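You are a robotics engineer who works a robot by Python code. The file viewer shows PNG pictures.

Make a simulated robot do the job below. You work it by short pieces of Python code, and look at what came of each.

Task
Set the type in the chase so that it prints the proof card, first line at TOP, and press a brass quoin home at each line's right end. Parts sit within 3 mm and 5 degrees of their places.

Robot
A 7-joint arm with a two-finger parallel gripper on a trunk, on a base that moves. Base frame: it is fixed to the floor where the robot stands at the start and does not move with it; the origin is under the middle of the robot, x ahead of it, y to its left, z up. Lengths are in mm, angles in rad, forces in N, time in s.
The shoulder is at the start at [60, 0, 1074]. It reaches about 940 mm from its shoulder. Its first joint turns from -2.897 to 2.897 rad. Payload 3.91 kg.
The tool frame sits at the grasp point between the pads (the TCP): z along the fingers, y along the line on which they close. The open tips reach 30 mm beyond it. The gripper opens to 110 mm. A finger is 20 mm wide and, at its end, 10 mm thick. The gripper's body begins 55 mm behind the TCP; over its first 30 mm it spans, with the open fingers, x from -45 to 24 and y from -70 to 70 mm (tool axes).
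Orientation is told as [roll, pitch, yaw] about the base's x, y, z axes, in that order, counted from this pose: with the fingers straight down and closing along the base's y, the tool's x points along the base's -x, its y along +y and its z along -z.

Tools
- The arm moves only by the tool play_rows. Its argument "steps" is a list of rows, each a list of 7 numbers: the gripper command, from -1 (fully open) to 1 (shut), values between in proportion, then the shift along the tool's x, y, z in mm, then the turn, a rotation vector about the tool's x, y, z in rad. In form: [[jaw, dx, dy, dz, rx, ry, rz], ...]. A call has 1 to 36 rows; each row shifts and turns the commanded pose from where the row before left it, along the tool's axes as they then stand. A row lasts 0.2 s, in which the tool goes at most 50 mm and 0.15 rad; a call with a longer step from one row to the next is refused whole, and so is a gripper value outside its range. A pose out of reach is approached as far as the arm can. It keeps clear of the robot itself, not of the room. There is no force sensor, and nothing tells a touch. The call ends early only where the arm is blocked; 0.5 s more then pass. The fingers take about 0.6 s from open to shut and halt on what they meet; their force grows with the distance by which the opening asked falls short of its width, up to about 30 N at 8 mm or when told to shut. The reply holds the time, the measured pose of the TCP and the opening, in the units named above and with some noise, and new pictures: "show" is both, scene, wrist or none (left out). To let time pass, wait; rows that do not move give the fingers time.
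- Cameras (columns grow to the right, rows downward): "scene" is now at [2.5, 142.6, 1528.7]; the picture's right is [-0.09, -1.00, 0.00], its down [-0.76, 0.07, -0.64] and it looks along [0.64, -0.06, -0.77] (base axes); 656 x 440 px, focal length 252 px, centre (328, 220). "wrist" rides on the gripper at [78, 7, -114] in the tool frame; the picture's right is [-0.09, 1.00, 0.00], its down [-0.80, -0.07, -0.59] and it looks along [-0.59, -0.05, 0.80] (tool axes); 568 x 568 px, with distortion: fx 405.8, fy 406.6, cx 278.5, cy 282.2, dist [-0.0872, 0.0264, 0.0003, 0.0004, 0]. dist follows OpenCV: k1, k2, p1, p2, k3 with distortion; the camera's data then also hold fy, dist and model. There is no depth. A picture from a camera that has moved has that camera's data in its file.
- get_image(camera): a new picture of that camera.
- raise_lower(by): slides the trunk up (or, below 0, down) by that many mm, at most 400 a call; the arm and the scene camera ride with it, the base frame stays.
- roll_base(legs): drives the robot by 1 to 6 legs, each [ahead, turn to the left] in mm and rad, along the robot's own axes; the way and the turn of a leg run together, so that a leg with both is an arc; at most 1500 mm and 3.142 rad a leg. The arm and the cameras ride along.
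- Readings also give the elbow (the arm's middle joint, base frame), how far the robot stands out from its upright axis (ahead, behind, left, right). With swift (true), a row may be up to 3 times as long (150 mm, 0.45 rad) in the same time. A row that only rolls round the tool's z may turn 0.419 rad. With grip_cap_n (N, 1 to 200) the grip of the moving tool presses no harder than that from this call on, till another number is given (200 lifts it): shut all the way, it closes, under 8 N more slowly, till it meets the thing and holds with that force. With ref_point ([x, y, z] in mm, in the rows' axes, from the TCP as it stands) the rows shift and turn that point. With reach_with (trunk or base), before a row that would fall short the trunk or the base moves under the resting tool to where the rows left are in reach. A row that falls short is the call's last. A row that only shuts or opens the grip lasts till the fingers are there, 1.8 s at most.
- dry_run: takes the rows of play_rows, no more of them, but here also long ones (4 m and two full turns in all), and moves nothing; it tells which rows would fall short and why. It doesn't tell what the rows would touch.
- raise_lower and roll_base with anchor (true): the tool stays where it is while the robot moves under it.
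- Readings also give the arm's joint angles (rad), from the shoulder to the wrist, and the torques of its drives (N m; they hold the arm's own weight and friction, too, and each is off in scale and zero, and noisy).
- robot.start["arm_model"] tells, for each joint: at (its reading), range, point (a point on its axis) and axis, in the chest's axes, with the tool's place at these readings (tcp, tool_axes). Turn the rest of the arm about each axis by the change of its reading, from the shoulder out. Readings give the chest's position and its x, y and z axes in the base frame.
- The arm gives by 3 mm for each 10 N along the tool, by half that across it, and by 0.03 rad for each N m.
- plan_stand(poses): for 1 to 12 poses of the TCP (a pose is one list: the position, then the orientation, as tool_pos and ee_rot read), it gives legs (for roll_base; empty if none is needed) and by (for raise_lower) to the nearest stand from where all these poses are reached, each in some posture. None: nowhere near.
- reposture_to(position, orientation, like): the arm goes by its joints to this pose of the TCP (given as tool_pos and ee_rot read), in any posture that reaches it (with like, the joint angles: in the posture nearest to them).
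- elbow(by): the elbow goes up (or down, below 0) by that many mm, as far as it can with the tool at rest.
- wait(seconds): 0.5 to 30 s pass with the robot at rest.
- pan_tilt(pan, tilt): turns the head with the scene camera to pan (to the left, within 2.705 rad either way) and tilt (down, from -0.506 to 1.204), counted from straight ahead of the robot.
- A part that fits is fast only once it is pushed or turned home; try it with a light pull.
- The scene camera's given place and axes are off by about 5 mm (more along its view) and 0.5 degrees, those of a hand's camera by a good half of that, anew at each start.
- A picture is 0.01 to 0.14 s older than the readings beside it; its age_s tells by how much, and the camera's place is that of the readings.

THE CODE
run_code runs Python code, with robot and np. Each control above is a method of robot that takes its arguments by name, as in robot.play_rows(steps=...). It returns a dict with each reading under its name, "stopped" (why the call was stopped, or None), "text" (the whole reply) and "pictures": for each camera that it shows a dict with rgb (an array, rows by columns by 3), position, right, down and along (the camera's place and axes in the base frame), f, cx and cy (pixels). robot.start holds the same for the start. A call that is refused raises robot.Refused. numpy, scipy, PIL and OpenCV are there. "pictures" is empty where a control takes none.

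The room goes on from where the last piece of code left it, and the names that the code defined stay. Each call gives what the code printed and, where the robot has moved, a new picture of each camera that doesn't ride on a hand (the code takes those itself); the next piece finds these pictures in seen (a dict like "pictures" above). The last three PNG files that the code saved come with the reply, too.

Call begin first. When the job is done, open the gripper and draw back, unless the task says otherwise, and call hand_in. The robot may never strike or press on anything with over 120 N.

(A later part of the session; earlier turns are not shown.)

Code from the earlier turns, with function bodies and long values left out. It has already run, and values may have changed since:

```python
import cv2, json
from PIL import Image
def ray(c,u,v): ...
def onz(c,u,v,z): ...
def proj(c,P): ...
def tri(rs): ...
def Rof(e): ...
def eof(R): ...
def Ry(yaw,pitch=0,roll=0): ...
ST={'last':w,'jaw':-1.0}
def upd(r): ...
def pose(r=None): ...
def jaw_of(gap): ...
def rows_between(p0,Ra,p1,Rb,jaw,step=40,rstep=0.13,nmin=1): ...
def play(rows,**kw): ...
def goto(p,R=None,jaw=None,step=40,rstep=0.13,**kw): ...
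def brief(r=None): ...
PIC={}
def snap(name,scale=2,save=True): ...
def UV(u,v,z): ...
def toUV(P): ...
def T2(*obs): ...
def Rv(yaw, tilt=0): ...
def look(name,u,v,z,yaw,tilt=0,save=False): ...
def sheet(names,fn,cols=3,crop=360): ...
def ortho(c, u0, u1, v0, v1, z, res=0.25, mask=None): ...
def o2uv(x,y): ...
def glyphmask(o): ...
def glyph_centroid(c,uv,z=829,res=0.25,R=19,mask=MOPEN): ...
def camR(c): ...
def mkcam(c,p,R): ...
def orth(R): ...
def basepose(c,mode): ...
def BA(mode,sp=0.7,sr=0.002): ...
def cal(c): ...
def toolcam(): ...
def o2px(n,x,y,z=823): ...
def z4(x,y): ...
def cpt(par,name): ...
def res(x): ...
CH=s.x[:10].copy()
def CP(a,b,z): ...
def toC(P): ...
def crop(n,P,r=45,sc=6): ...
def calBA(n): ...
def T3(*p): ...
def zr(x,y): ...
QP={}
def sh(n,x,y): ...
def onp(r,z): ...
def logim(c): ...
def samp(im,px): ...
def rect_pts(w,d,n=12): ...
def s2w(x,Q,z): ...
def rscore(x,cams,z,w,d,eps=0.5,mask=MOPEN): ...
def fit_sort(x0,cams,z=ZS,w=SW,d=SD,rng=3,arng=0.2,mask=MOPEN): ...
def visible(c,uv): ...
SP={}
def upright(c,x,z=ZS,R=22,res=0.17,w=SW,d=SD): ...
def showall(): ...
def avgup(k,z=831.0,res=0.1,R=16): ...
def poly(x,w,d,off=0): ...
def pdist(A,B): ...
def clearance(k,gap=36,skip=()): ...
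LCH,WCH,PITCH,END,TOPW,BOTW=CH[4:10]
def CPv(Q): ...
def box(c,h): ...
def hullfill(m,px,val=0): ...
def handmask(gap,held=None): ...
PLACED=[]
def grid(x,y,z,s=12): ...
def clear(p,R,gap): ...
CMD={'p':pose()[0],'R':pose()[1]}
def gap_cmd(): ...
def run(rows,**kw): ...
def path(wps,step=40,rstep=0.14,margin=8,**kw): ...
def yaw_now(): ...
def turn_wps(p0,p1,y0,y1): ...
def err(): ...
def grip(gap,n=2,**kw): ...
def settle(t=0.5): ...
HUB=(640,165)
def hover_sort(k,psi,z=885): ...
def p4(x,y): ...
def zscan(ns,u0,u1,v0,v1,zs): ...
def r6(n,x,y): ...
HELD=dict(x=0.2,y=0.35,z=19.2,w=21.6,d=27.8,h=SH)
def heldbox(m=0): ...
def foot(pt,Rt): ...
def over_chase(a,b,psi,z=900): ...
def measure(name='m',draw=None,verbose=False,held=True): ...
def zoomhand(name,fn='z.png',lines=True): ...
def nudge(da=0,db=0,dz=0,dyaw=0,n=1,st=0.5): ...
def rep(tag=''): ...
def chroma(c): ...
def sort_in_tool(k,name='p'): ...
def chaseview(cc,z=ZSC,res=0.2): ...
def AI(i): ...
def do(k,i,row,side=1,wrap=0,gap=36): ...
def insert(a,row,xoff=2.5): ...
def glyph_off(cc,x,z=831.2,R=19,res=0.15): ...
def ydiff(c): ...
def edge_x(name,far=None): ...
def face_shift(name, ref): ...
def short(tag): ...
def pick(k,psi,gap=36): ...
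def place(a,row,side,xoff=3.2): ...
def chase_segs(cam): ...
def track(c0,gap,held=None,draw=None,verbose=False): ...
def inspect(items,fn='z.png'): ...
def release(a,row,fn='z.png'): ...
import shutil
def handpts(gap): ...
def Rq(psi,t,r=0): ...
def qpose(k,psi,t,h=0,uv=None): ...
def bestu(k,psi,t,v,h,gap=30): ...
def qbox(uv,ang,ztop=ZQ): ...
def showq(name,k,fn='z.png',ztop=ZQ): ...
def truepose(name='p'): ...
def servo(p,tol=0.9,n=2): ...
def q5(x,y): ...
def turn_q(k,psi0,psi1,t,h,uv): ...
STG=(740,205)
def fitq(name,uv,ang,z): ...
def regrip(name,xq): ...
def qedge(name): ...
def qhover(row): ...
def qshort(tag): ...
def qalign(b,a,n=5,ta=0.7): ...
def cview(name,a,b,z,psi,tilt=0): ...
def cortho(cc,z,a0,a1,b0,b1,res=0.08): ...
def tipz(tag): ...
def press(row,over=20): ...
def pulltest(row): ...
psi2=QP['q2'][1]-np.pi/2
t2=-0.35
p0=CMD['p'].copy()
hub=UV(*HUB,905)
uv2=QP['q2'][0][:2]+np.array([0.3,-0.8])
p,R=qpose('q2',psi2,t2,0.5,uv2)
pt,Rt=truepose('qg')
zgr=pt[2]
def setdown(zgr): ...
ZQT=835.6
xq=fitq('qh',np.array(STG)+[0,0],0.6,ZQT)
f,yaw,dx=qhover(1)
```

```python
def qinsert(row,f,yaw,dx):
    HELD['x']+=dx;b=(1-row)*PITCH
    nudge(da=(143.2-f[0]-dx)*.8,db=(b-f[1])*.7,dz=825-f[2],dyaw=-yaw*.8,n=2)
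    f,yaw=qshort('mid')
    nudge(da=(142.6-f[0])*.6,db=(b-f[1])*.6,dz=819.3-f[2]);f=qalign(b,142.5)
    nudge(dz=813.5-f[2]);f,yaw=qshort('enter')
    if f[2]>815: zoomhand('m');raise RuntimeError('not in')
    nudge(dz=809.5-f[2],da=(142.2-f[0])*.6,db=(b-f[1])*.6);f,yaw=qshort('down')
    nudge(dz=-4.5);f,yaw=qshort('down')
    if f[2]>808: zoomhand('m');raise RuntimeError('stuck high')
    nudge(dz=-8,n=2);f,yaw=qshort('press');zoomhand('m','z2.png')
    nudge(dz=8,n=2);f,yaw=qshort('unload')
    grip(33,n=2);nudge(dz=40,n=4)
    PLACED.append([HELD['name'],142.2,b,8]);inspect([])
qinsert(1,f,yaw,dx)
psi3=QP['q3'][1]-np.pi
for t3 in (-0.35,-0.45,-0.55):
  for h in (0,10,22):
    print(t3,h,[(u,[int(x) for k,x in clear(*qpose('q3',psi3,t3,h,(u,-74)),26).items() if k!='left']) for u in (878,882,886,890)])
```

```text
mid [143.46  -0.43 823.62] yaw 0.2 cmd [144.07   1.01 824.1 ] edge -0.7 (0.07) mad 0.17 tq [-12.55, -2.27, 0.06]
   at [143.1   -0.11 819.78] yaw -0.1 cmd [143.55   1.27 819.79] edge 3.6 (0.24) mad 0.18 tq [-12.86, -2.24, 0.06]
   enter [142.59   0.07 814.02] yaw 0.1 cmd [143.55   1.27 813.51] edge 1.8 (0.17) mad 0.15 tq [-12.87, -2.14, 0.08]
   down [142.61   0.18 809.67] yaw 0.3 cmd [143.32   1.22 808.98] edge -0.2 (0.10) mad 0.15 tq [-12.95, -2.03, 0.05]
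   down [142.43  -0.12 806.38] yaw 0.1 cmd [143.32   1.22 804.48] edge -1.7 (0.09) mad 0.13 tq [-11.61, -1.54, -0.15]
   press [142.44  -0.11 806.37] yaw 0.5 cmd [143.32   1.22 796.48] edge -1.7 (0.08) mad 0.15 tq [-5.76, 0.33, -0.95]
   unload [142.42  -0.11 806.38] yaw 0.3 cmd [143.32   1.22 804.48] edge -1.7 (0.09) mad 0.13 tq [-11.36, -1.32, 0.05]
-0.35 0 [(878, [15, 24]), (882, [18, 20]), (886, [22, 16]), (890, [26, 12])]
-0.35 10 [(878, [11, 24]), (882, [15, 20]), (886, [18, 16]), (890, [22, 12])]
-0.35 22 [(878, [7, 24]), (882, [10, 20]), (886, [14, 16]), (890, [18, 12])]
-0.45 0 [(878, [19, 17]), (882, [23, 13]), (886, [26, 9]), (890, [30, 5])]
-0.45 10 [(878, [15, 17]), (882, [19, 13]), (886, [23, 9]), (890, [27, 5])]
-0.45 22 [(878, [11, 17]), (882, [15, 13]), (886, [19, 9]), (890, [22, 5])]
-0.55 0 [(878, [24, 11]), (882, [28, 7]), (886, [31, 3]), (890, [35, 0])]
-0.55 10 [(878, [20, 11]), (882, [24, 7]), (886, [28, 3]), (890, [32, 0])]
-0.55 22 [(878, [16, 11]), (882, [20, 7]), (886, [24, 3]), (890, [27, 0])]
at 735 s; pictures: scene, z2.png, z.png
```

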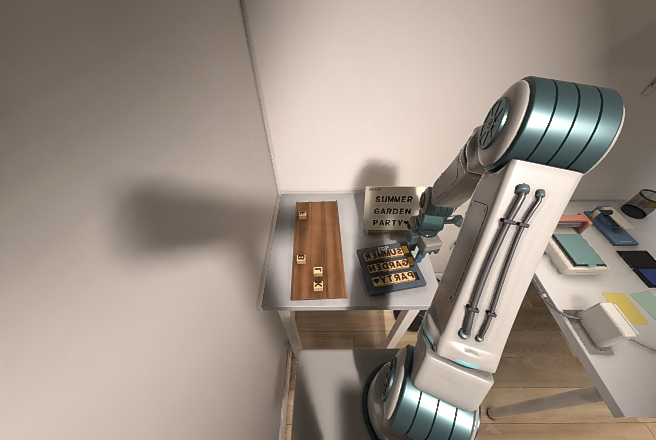

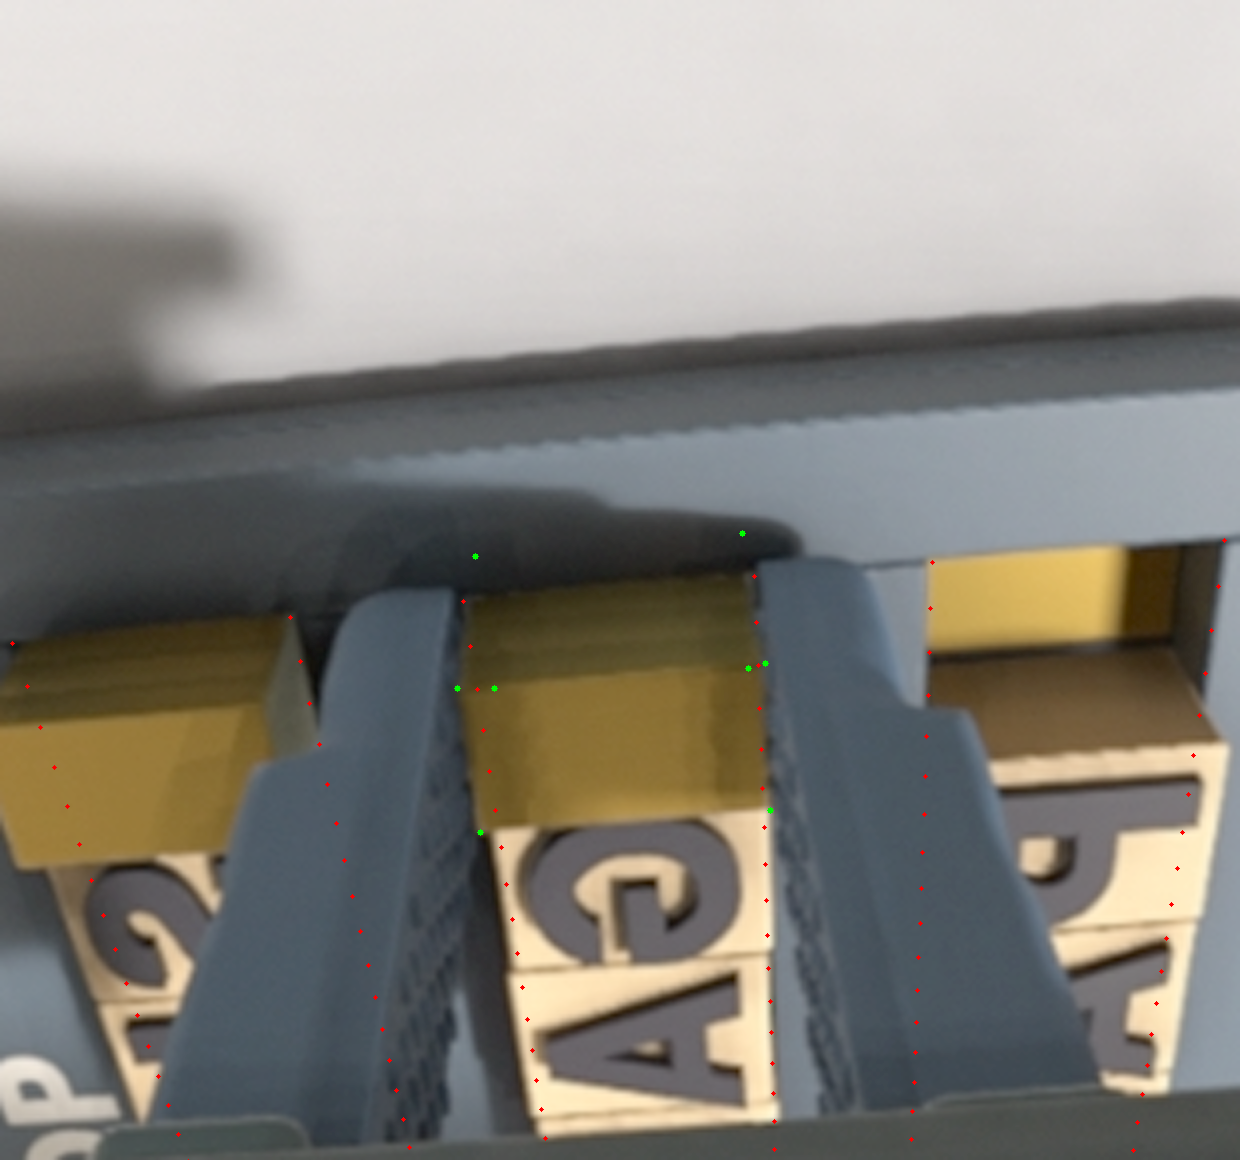

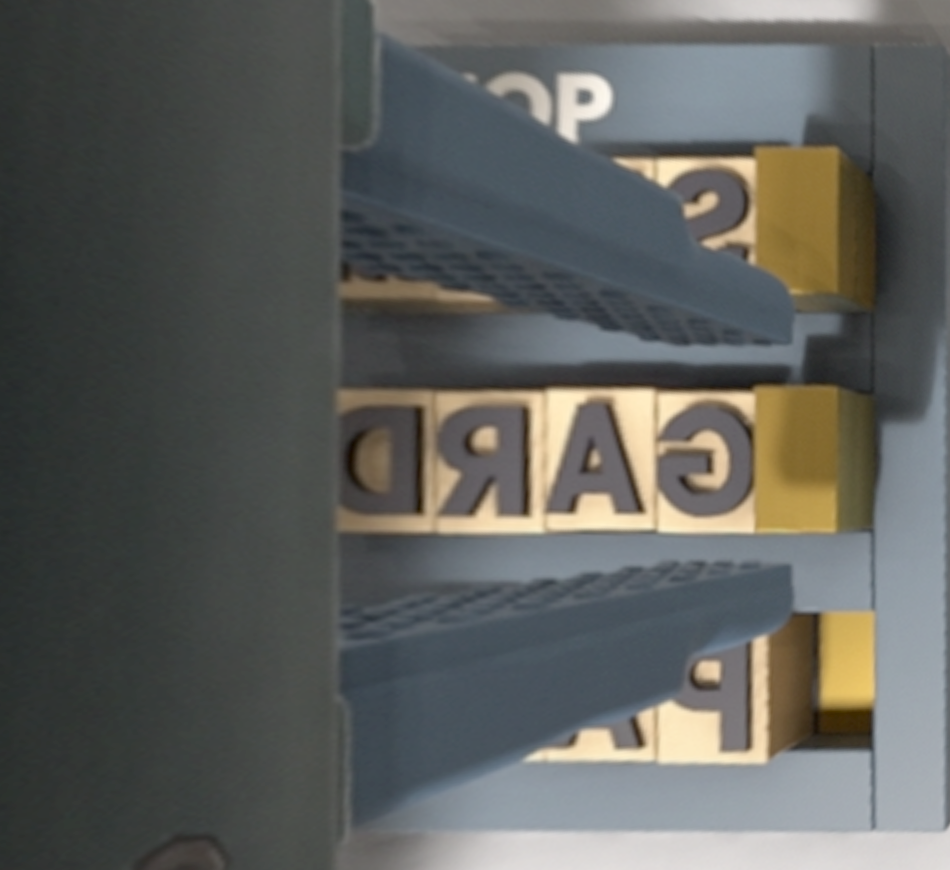

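```python
t3=-0.35;ST['jaw']=jaw_of(26)
W3=[qpose('q3',psi3,t3,45,(865,150)),qpose('q3',psi3,t3,30,(878,95)),qpose('q3',psi3,t3,12,(884,60)),qpose('q3',psi3,t3,12,(884,-25)),qpose('q3',psi3,t3,21,(885,-45)),qpose('q3',psi3,t3,21,(884,-74)),qpose('q3',psi3,t3,0)]
p0=CMD['p'].copy();p0[2]=905;hub=UV(*HUB,905)
path([(p0,None),(hub,None)]+turn_wps(hub,hub,yaw_now(),-0.5)+turn_wps(hub,UV(800,150,905),-0.5,psi3)+W3[:1],step=30,margin=12);settle();brief();print(toUV(np.array(ST['last']['elbow'])))
rows=[];p,R=CMD['p'],CMD['R']
for q,Rq_ in W3[1:]: rows+=rows_between(p,R,q,Rq_,ST['jaw'],step=30);p,R=q,Rq_
print(robot.dry_run(steps=rows)['text'])
path(W3[1:3],step=12,margin=12);settle();brief();print(err(),clear(*pose(),26))
snap('qh',save=False);showq('qh','q3',ztop=827.3)
```

```text
t 745.0 pos [833.2, 287.4, 888.7] rot [-0.003, -0.349, -1.719] gap 26.1 q [-0.614, 1.262, -0.834, 0.894, 0.492, 1.363, 1.916] elb [511.2, 291.2, 1165.9]
[ 548.98  211.54 1165.9 ]
every row is in reach
t 747.6 pos [864.6, 202.4, 855.6] rot [-0.003, -0.349, -1.719] gap 26.1 q [-0.49, 1.311, -0.848, 0.911, 0.52, 1.274, 1.787] elb [534.9, 255.9, 1149.1]
[-1.28  3.06  0.76  1.4   2.64 -1.37] {'card': np.float64(47.20201247023143), 'back': np.float64(19.0873962925898), 'left': np.float64(164.21750002452097)}
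at 748 s; pictures: scene, z.png
```

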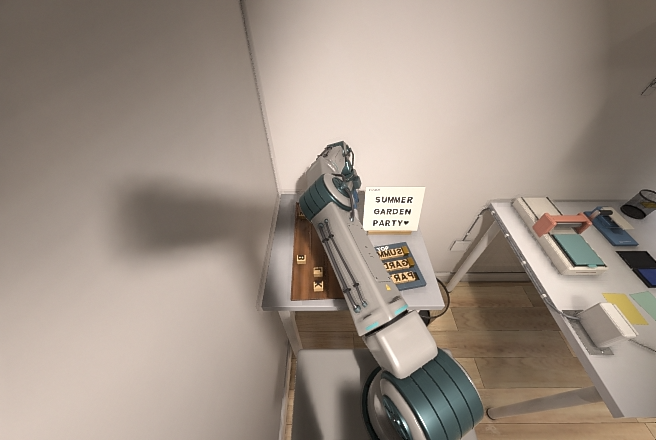

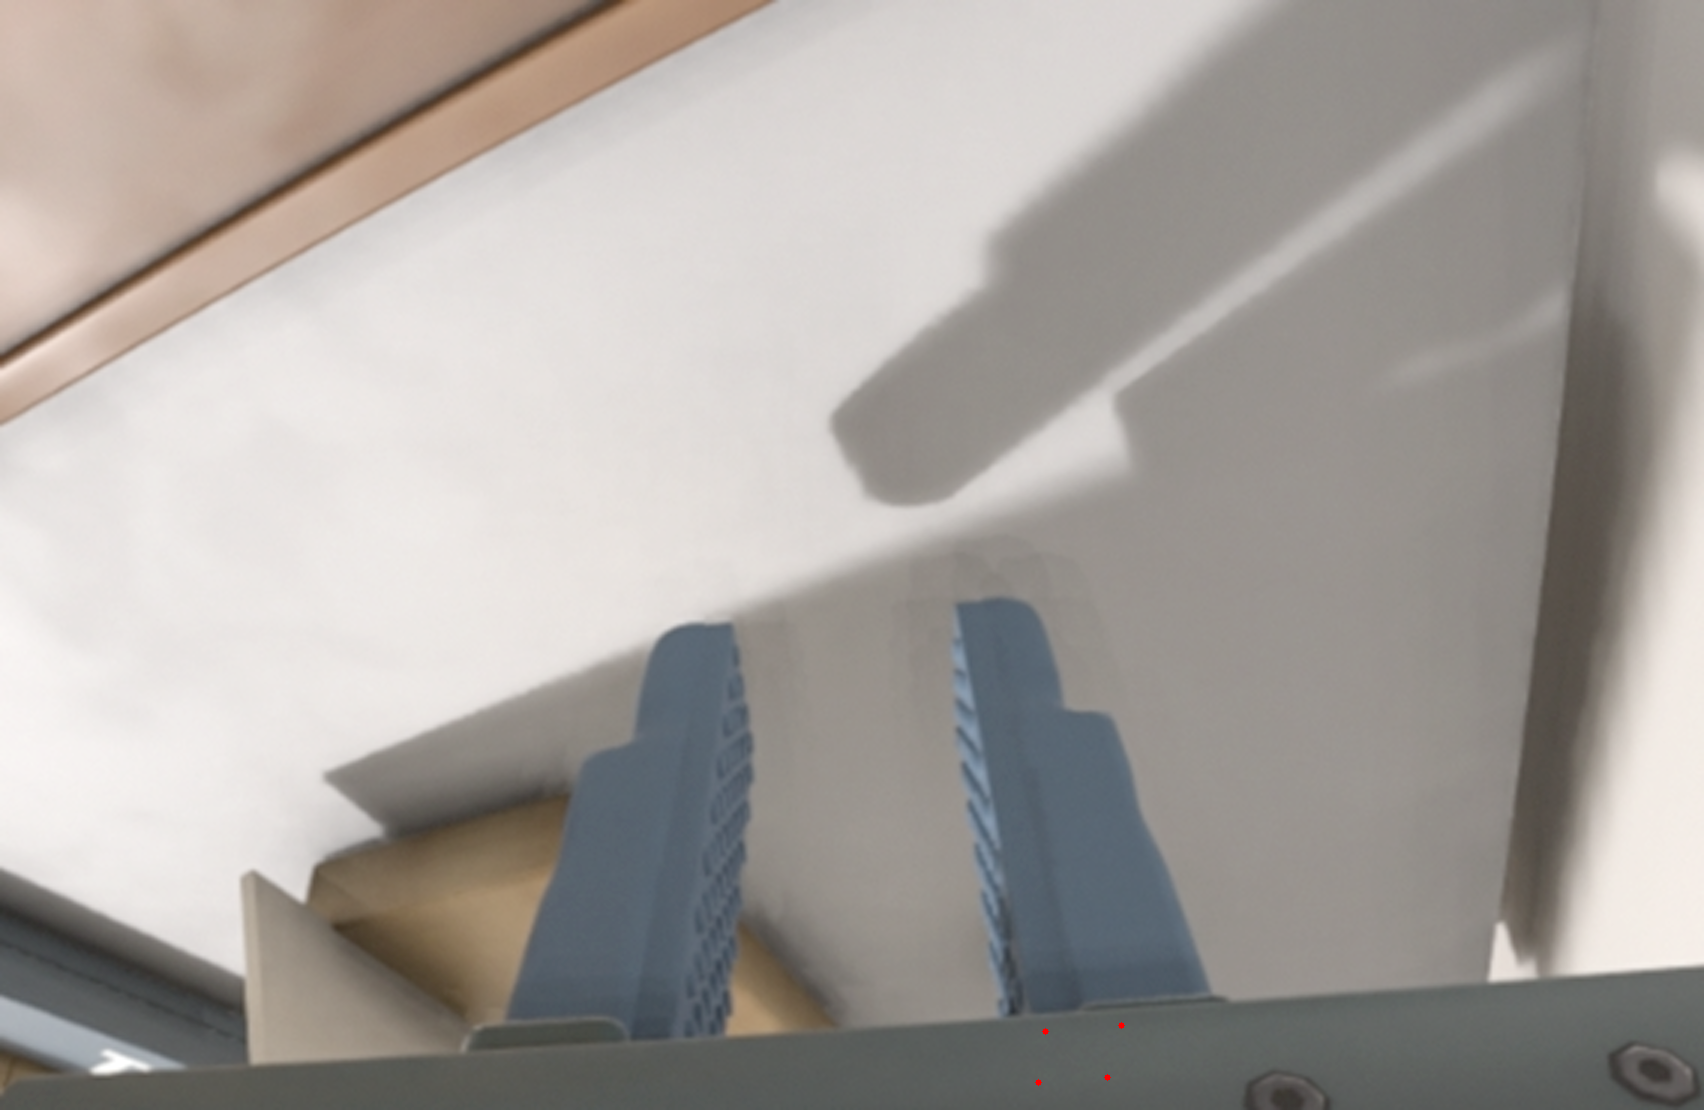

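```python
path(W3[3:6],step=10,margin=11);settle();brief();print(err(),clear(*pose(),26))
snap('qh',save=False);showq('qh','q3',ztop=827.3)
```

```text
t 751.5 pos [886.8, 68.6, 865.4] rot [-0.003, -0.349, -1.719] gap 26.1 q [-0.312, 1.272, -0.836, 0.974, 0.492, 1.185, 1.597] elb [566.4, 196.7, 1160.9]
[ 0.68  1.44  1.56  1.4   2.64 -1.37] {'card': np.float64(13.544523165200115), 'back': np.float64(17.131500487377366), 'left': np.float64(299.8325967932773)}
at 751 s; pictures: scene, z.png
```

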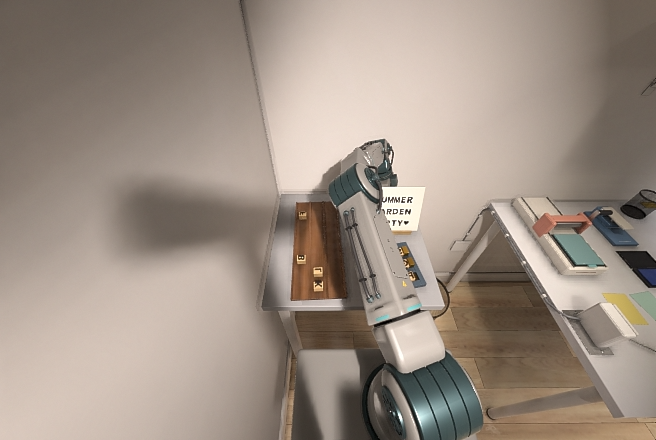

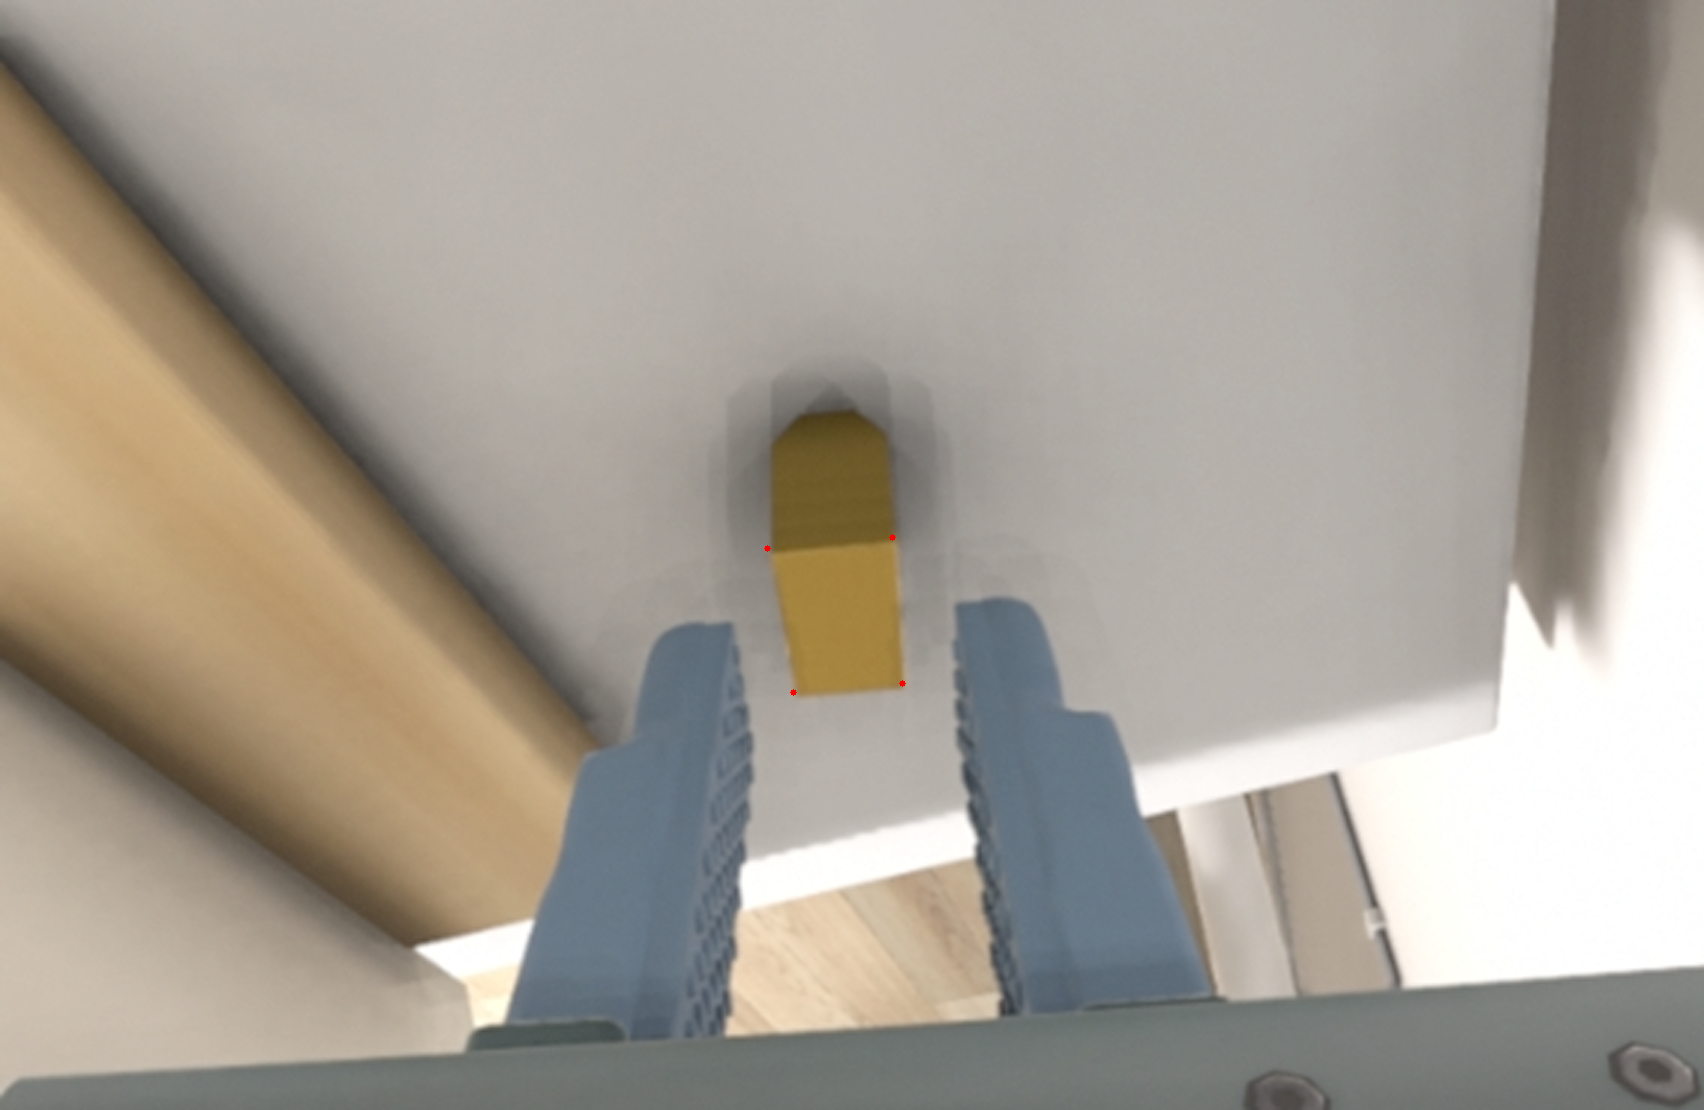

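```python
uv3=QP['q3'][0][:2]+np.array([0.2,-0.6])
p,R=qpose('q3',psi3,t3,0.5,uv3)
path([(p,R)],step=8,margin=11);settle();pt,Rt=servo(p);print(toUV(pt-p),clear(*pose(),26))
grip(0,n=3,grip_cap_n=28);pt,Rt=truepose('qg');brief();zgr=pt[2]
assert 13<ST['last']['finger_gap']<17
path([qpose('q3',psi3,t3,12,(883.5,-74))],step=6,margin=11);snap('qg2',save=False)
path([qpose('q3',psi3,t3,12,(884,60)),qpose('q3',psi3,t3,30,(878,95)),qpose('q3',psi3,t3,50,(865,150))],step=10,margin=11)
path([qpose('q3',psi3,t3,55,(810,160)),qpose('q3',psi3+0.5,t3,55,(780,165))]+turn_q('q3',psi3+0.5,0,t3,55,(760,170))+[qpose('q3',0,t3,55,STG),qpose('q3',0,t3,18,STG)],step=15,rstep=0.1,margin=12);settle();snap('qg3',save=False);brief()
Image.fromarray(np.hstack([(255*(cv2.resize(PIC[n]['rgb'][150:290,225:340],None,fx=5,fy=5,interpolation=cv2.INTER_CUBIC)/255.)**.7).astype(np.uint8) for n in('qg','qg2','qg3')])).save('z.png')
setdown(zgr)
```

```text
[-0.52 -0.03  0.23] {'card': np.float64(19.39380985879038), 'back': np.float64(19.323985613650393), 'left': np.float64(301.62508360524316)}
t 755.6 pos [885.1, 66.5, 843.0] rot [-0.001, -0.351, -1.72] gap 15.4 q [-0.305, 1.302, -0.824, 0.972, 0.497, 1.155, 1.602] elb [567.8, 197.4, 1151.7]
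t 768.8 pos [691.5, 313.6, 862.3] rot [0.003, -0.349, 0.148] gap 15.4 q [-0.6, 0.7, -0.248, 1.96, 0.094, 0.178, 0.339] elb [424.1, 235.3, 1342.3]
10.8 cmd 10.3 [-0.08, -15.18, -1.54, -2.93, -0.07, -0.37, 0.05]
9.5 cmd 9.0 [-0.16, -15.12, -1.59, -2.86, -0.07, -0.44, 0.07]
8.1 cmd 7.7 [-0.21, -15.24, -1.6, -2.87, -0.08, -0.41, 0.08]
8.0 cmd 6.4 [-0.25, -13.85, -1.18, -2.15, -0.04, -0.19, 0.06]
8.0 cmd 5.1 [-0.27, -13.75, -1.23, -2.17, -0.04, -0.19, 0.07]
at 774 s; pictures: scene, z.png
```

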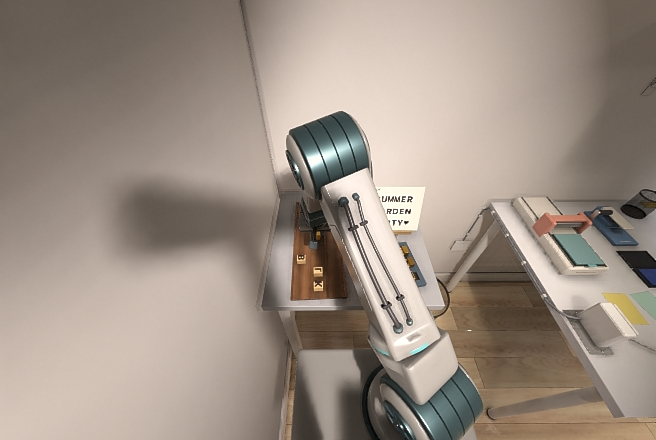

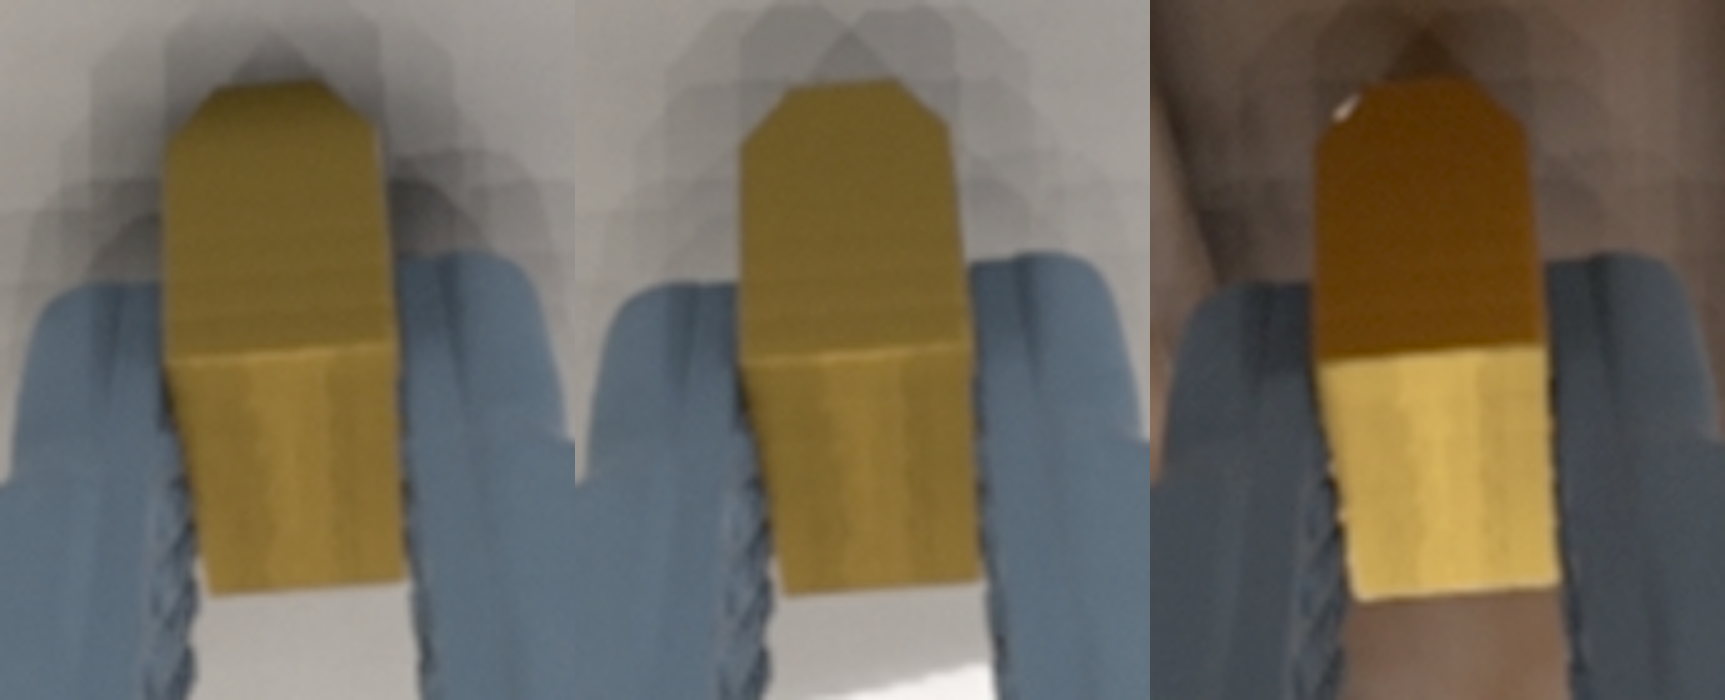

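```python
nudge(dz=2.3);grip(25,n=2);settle();grip(37,n=1);nudge(dz=35,n=4,st=0)
path([(UV(*STG,890),Rv(0.2))]+turn_wps(UV(*STG,890),UV(*STG,885),0.2,np.pi/2));settle()
snap('qh',save=False)
xq=fitq('qh',np.array(STG)+[0,0],0.0,ZQT);shutil.copy('z.png','z2.png')
assert np.linalg.norm(xq[:2]-STG)<5 and abs(xq[2])<0.08
regrip('q3',xq)
f,yaw,dx=qhover(2);zoomhand('ref');
```

```text
fit [737.26 206.06] -0.3623239003354425 13.405668258666992
in tool [-3.62  2.61 19.06] gap 27.3
hover [140.91 -46.34 838.34] yaw -3.8 mad 0.14 edge -0.19999999999999662 0.27624726
at 793 s; pictures: scene, z2.png, z.png
```

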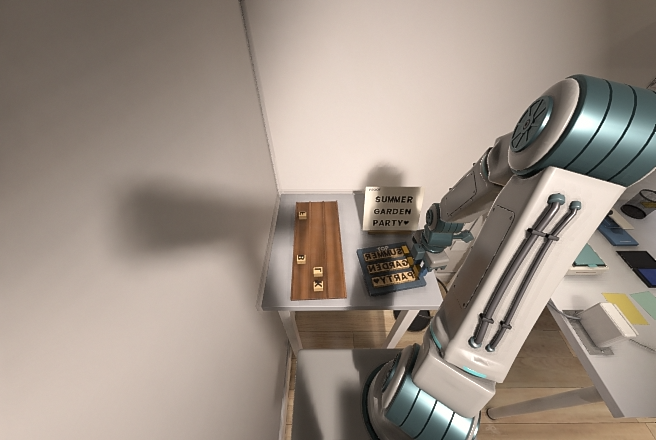

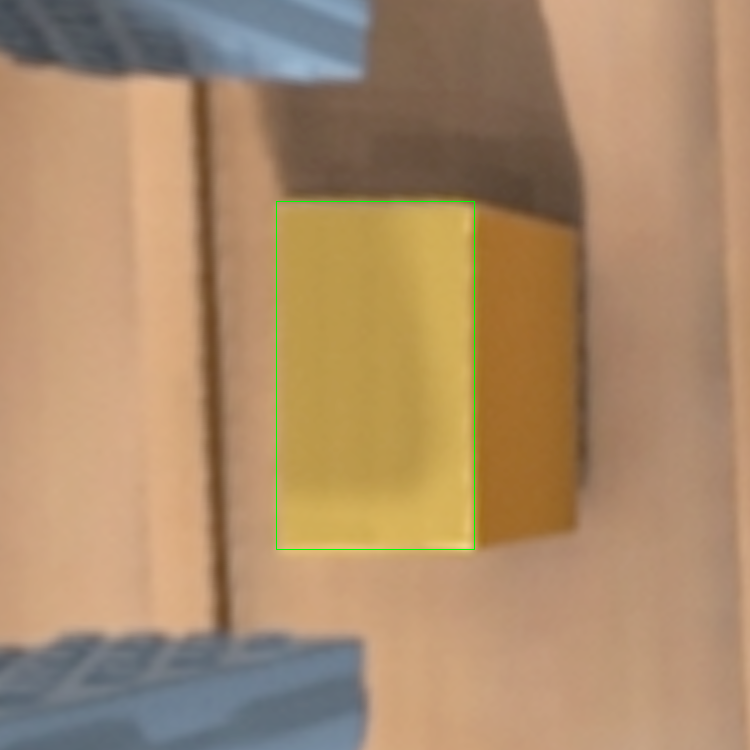

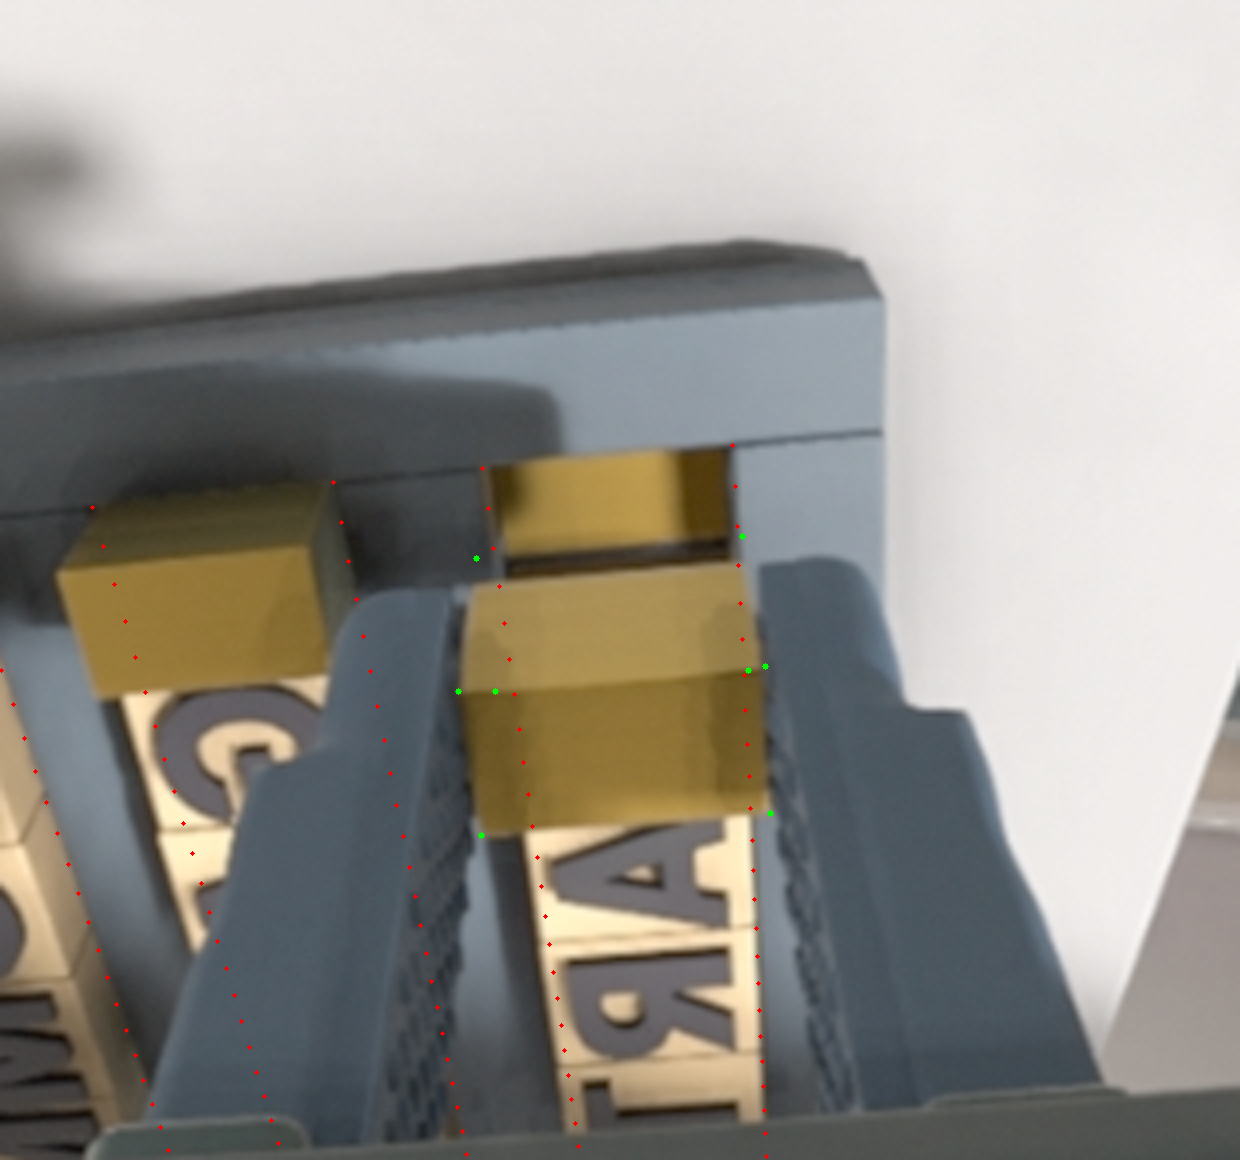

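```python
qinsert(2,f,yaw,dx)
for row in (2,1,0):
    print('row',row);press(row,18)
```

```text
mid [143.49 -47.98 825.38] yaw 2.6 cmd [143.99 -46.65 824.66] edge -0.6 (0.07) mad 0.14 tq [-11.52, -1.8, 0.07]
   at [143.04 -46.4  818.46] yaw 2.1 cmd [143.46 -45.77 818.58] edge 3.4 (0.28) mad 0.13 tq [-11.46, -1.69, 0.06]
   enter [143.07 -46.96 813.57] yaw 2.9 cmd [143.46 -45.77 813.62] edge 1.4 (0.21) mad 0.16 tq [-11.91, -1.6, 0.11]
   down [142.4  -46.25 809.48] yaw 2.8 cmd [142.93 -45.5  809.55] edge 0.0 (0.12) mad 0.15 tq [-11.89, -1.5, 0.06]
   down [142.65 -46.49 806.35] yaw 2.8 cmd [142.93 -45.5  805.05] edge -1.7 (0.12) mad 0.13 tq [-10.82, -1.16, -0.13]
   press [142.69 -46.48 806.36] yaw 2.8 cmd [142.93 -45.5  797.05] edge -1.7 (0.11) mad 0.14 tq [-5.02, 1.19, -0.5]
   unload [142.7  -46.49 806.35] yaw 2.8 cmd [142.93 -45.5  805.05] edge -1.7 (0.12) mad 0.15 tq [-10.57, -1.17, -0.04]
row 2
   over tip [141.91 -47.82 840.08] cmd [142.   -46.51 840.  ] read 841.4 rot [-0.001, 0.001, 1.903] tq [-11.0, -1.57, 0.06]
   near tip [142.13 -46.85 836.03] cmd [142.29 -45.21 835.72] read 836.8 rot [-0.001, 0.001, 1.903] tq [-11.34, -1.45, 0.04]
   touch tip [142.33 -46.21 835.01] cmd [142.29 -45.21 830.5 ] read 836.1 rot [0.0, 0.004, 1.904] tq [-7.58, 0.14, -0.34]
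   press tip [142.26 -46.21 834.86] cmd [142.29 -45.21 825.5 ] read 836.1 rot [-0.002, 0.004, 1.904] tq [-4.65, 1.29, -0.53]
   press tip [142.22 -46.24 834.7 ] cmd [142.29 -45.21 820.5 ] read 836.0 rot [-0.004, 0.006, 1.904] tq [-0.38, 2.98, -0.87]
   press tip [142.23 -46.22 834.7 ] cmd [142.29 -45.21 815.5 ] read 836.0 rot [-0.004, 0.006, 1.904] tq [2.55, 4.31, -1.07]
   off tip [141.83 -45.2  845.31] cmd [142.29 -45.21 845.5 ] read 847.0 rot [0.0, 0.002, 1.904] tq [-10.63, -1.73, 0.02]
row 1
   over tip [141.24   0.11 838.68] cmd [142.  -0. 840.] read 840.6 rot [0.001, 0.001, 1.902] tq [-12.1, -2.04, 0.05]
   near tip [142.22  -0.1  835.58] cmd [142.96  -0.11 837.12] read 836.7 rot [0.001, 0.001, 1.902] tq [-12.43, -1.9, 0.04]
   touch tip [142.19  -0.2  834.82] cmd [142.96  -0.11 832.34] read 836.0 rot [0.001, 0.001, 1.902] tq [-9.96, -1.13, -0.15]
   press tip [142.21  -0.19 834.82] cmd [142.96  -0.11 827.34] read 836.0 rot [-0.001, 0.0, 1.902] tq [-6.52, 0.05, -0.51]
   press tip [142.21  -0.2  834.77] cmd [142.96  -0.11 822.34] read 835.5 rot [-0.003, 0.003, 1.903] tq [-2.65, 1.9, -0.76]
   press tip [142.19  -0.16 834.73] cmd [142.96  -0.11 817.34] read 835.5 rot [-0.003, 0.003, 1.904] tq [1.08, 3.52, -1.07]
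   off tip [143.18  -0.5  847.71] cmd [142.96  -0.11 847.34] read 849.5 rot [-0.002, 0.002, 1.902] tq [-11.76, -2.12, 0.0]
row 0
   over tip [142.34  46.93 840.13] cmd [142.    46.51 840.  ] read 841.7 rot [-0.002, 0.002, 1.902] tq [-13.31, -2.5, 0.03]
   near tip [141.78  46.59 835.47] cmd [141.86  46.1  835.67] read 836.7 rot [-0.002, 0.002, 1.902] tq [-13.67, -2.45, 0.05]
   touch tip [141.8   46.8  834.95] cmd [141.86  46.1  831.  ] read 835.6 rot [-0.005, 0.003, 1.903] tq [-9.28, 0.0, 0.13]
   press tip [141.8   46.79 834.94] cmd [141.86  46.1  826.  ] read 835.6 rot [-0.006, 0.004, 1.903] tq [-5.43, 1.68, -0.17]
   press tip [141.78  46.79 834.84] cmd [141.86  46.1  821.  ] read 835.5 rot [-0.006, 0.003, 1.903] tq [-2.44, 2.69, -0.39]
   press tip [141.76  46.8  834.74] cmd [141.86  46.1  816.  ] read 835.5 rot [-0.007, 0.002, 1.901] tq [1.54, 4.62, -0.69]
   off tip [141.52  45.44 845.35] cmd [141.86  46.1  846.  ] read 847.7 rot [0.002, 0.001, 1.902] tq [-12.89, -2.59, 0.03]
at 835 s; pictures: scene, z2.png, z.png
```

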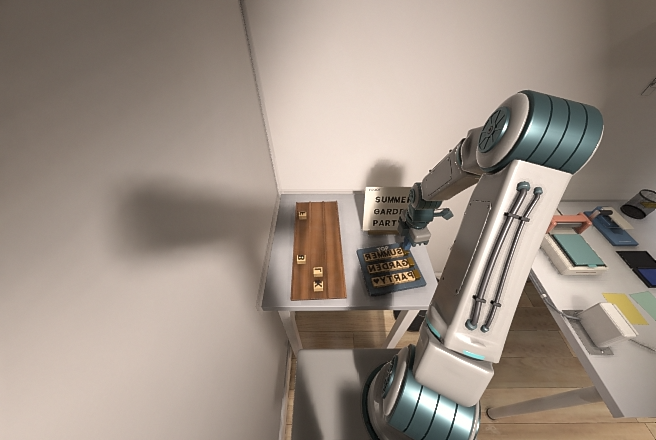

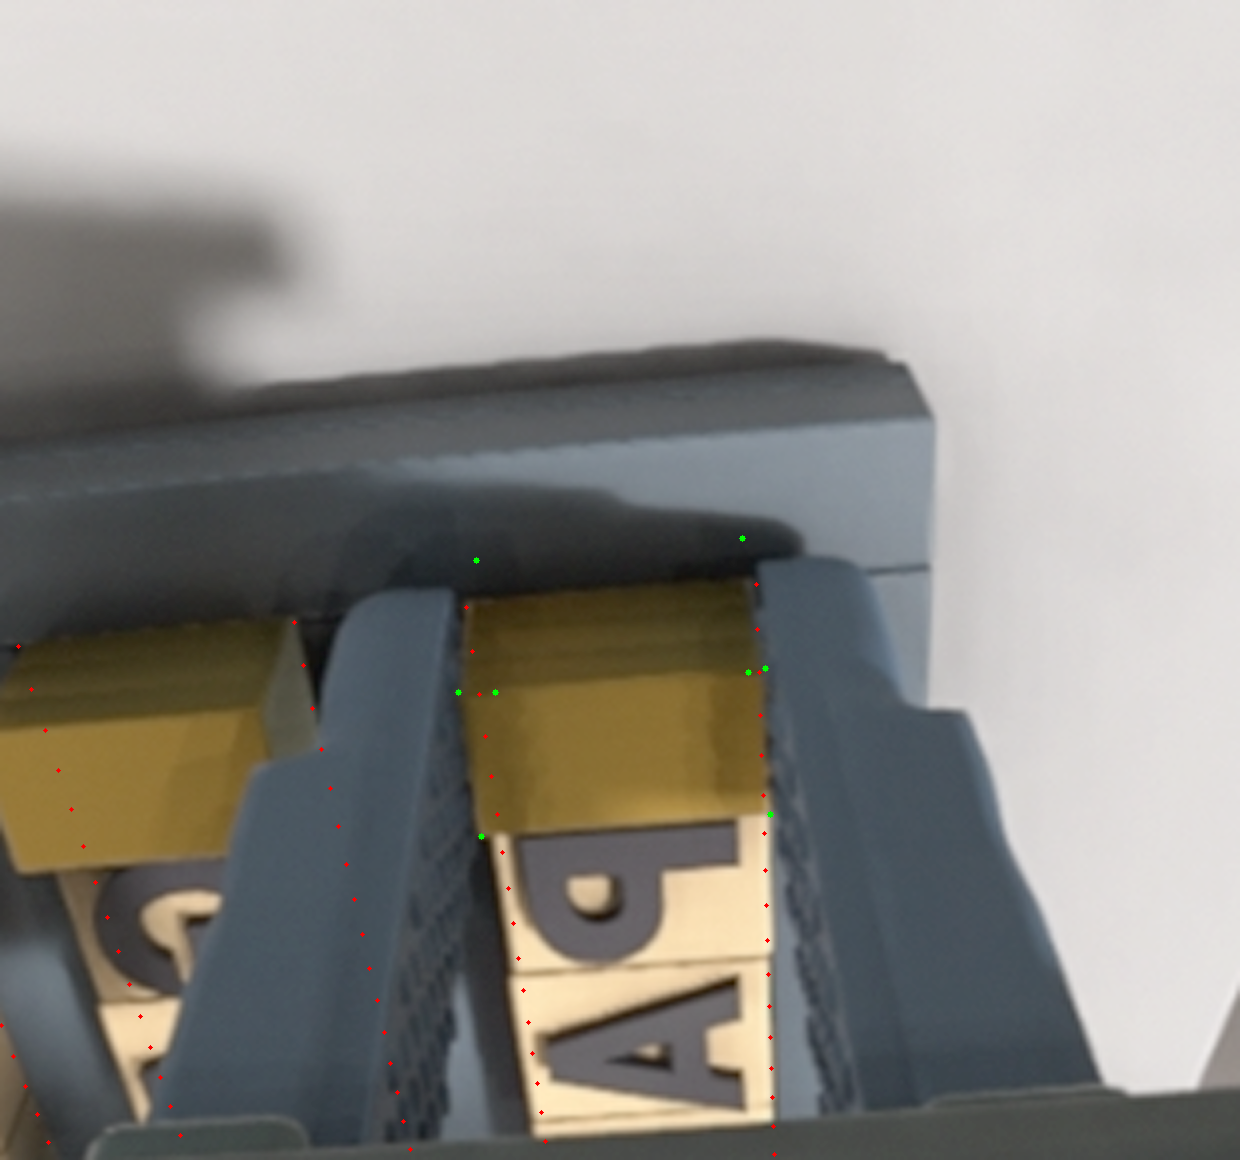

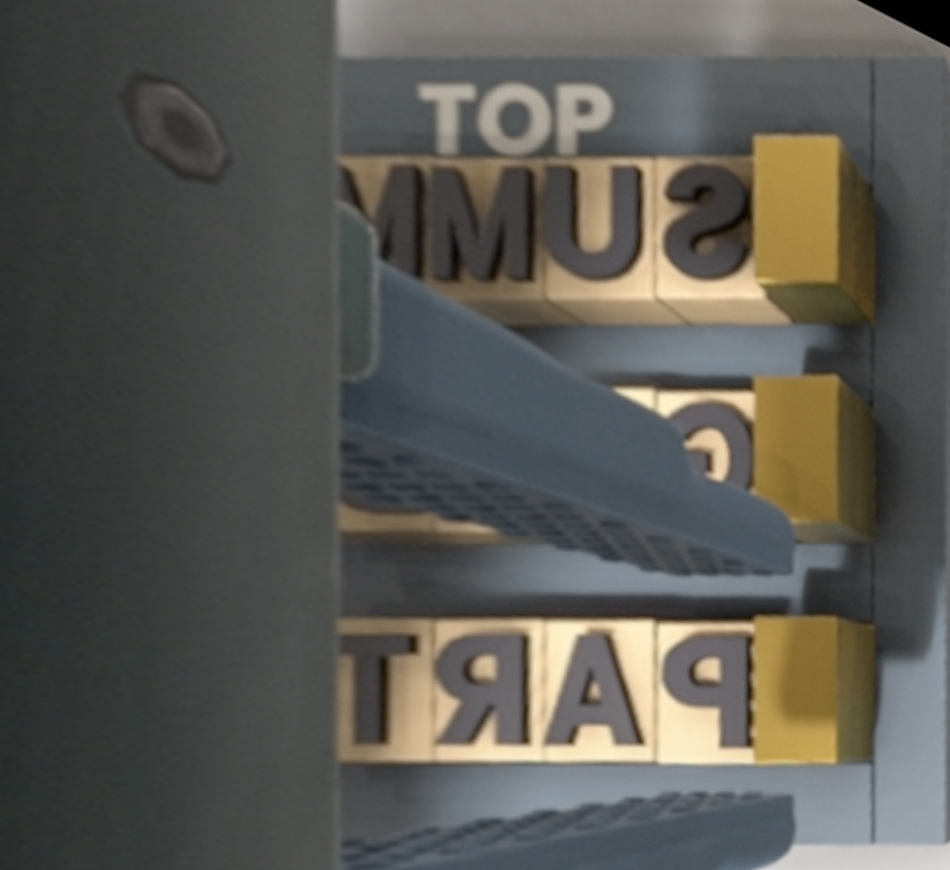

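```python
nudge(dz=60,n=3,st=0);grip(110,n=2)
path(turn_wps(CMD['p'],CP(75,10,950),yaw_now(),CH[2]),step=25);path([(CP(75,-5,950),Rv(CH[2],0.2))]);settle()
measure('fin',held=False,verbose=True);v=chaseview(PIC['fin']['cc'])
Image.fromarray(np.hstack([v,v[:,::-1]])).save('z.png')
path([(UV(620,190,1010),Rv(0,0))],step=30);settle();c=cal(snap('fin2',save=False))
for k in('B','L','K'): print(k,glyph_off(c,SP[k])[0])
path([(UV(760,170,1030),Rv(0,0))],step=30);settle();c=cal(snap('fin3',save=False));print('F',glyph_off(c,SP['F'])[0])
im=c['rgb'].copy()
for p in proj(c,np.array([UV(758.6,42.6,815.5)])): cv2.circle(im,tuple(p.astype(int)),3,(255,0,0),1)
Image.fromarray(np.hstack([PIC['fin2']['rgb'][:360],im[:360]])).save('z2.png')
path([(UV(600,60,1080),Rv(0,0)),(UV(520,-150,1110),Rv(0,0))],step=30);settle();brief()
```

```text
n 241 mad 0.18 x [-0.57  0.17 -1.71  2.06  0.66 -0.18] {'ob': (54, 0.09), 'ol': (23, 0.11), 'or': (40, -0.07), 'ot': (53, 0.14), 'sL': (37, 0.45), 'sR': (34, -0.16)}
B [-0.35 -0.17]
L [ 0.07 -0.11]
K [-2.21 -0.13]
F [-0.52 -0.74]
t 849.5 pos [536.9, -70.9, 1112.1] rot [0.001, 0.002, 0.147] gap 110.0 q [0.197, -0.052, -0.325, 2.136, -0.019, 1.056, -0.517] elb [236.3, 46.1, 1456.0]
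at 849 s; pictures: scene, z.png, z2.png
```

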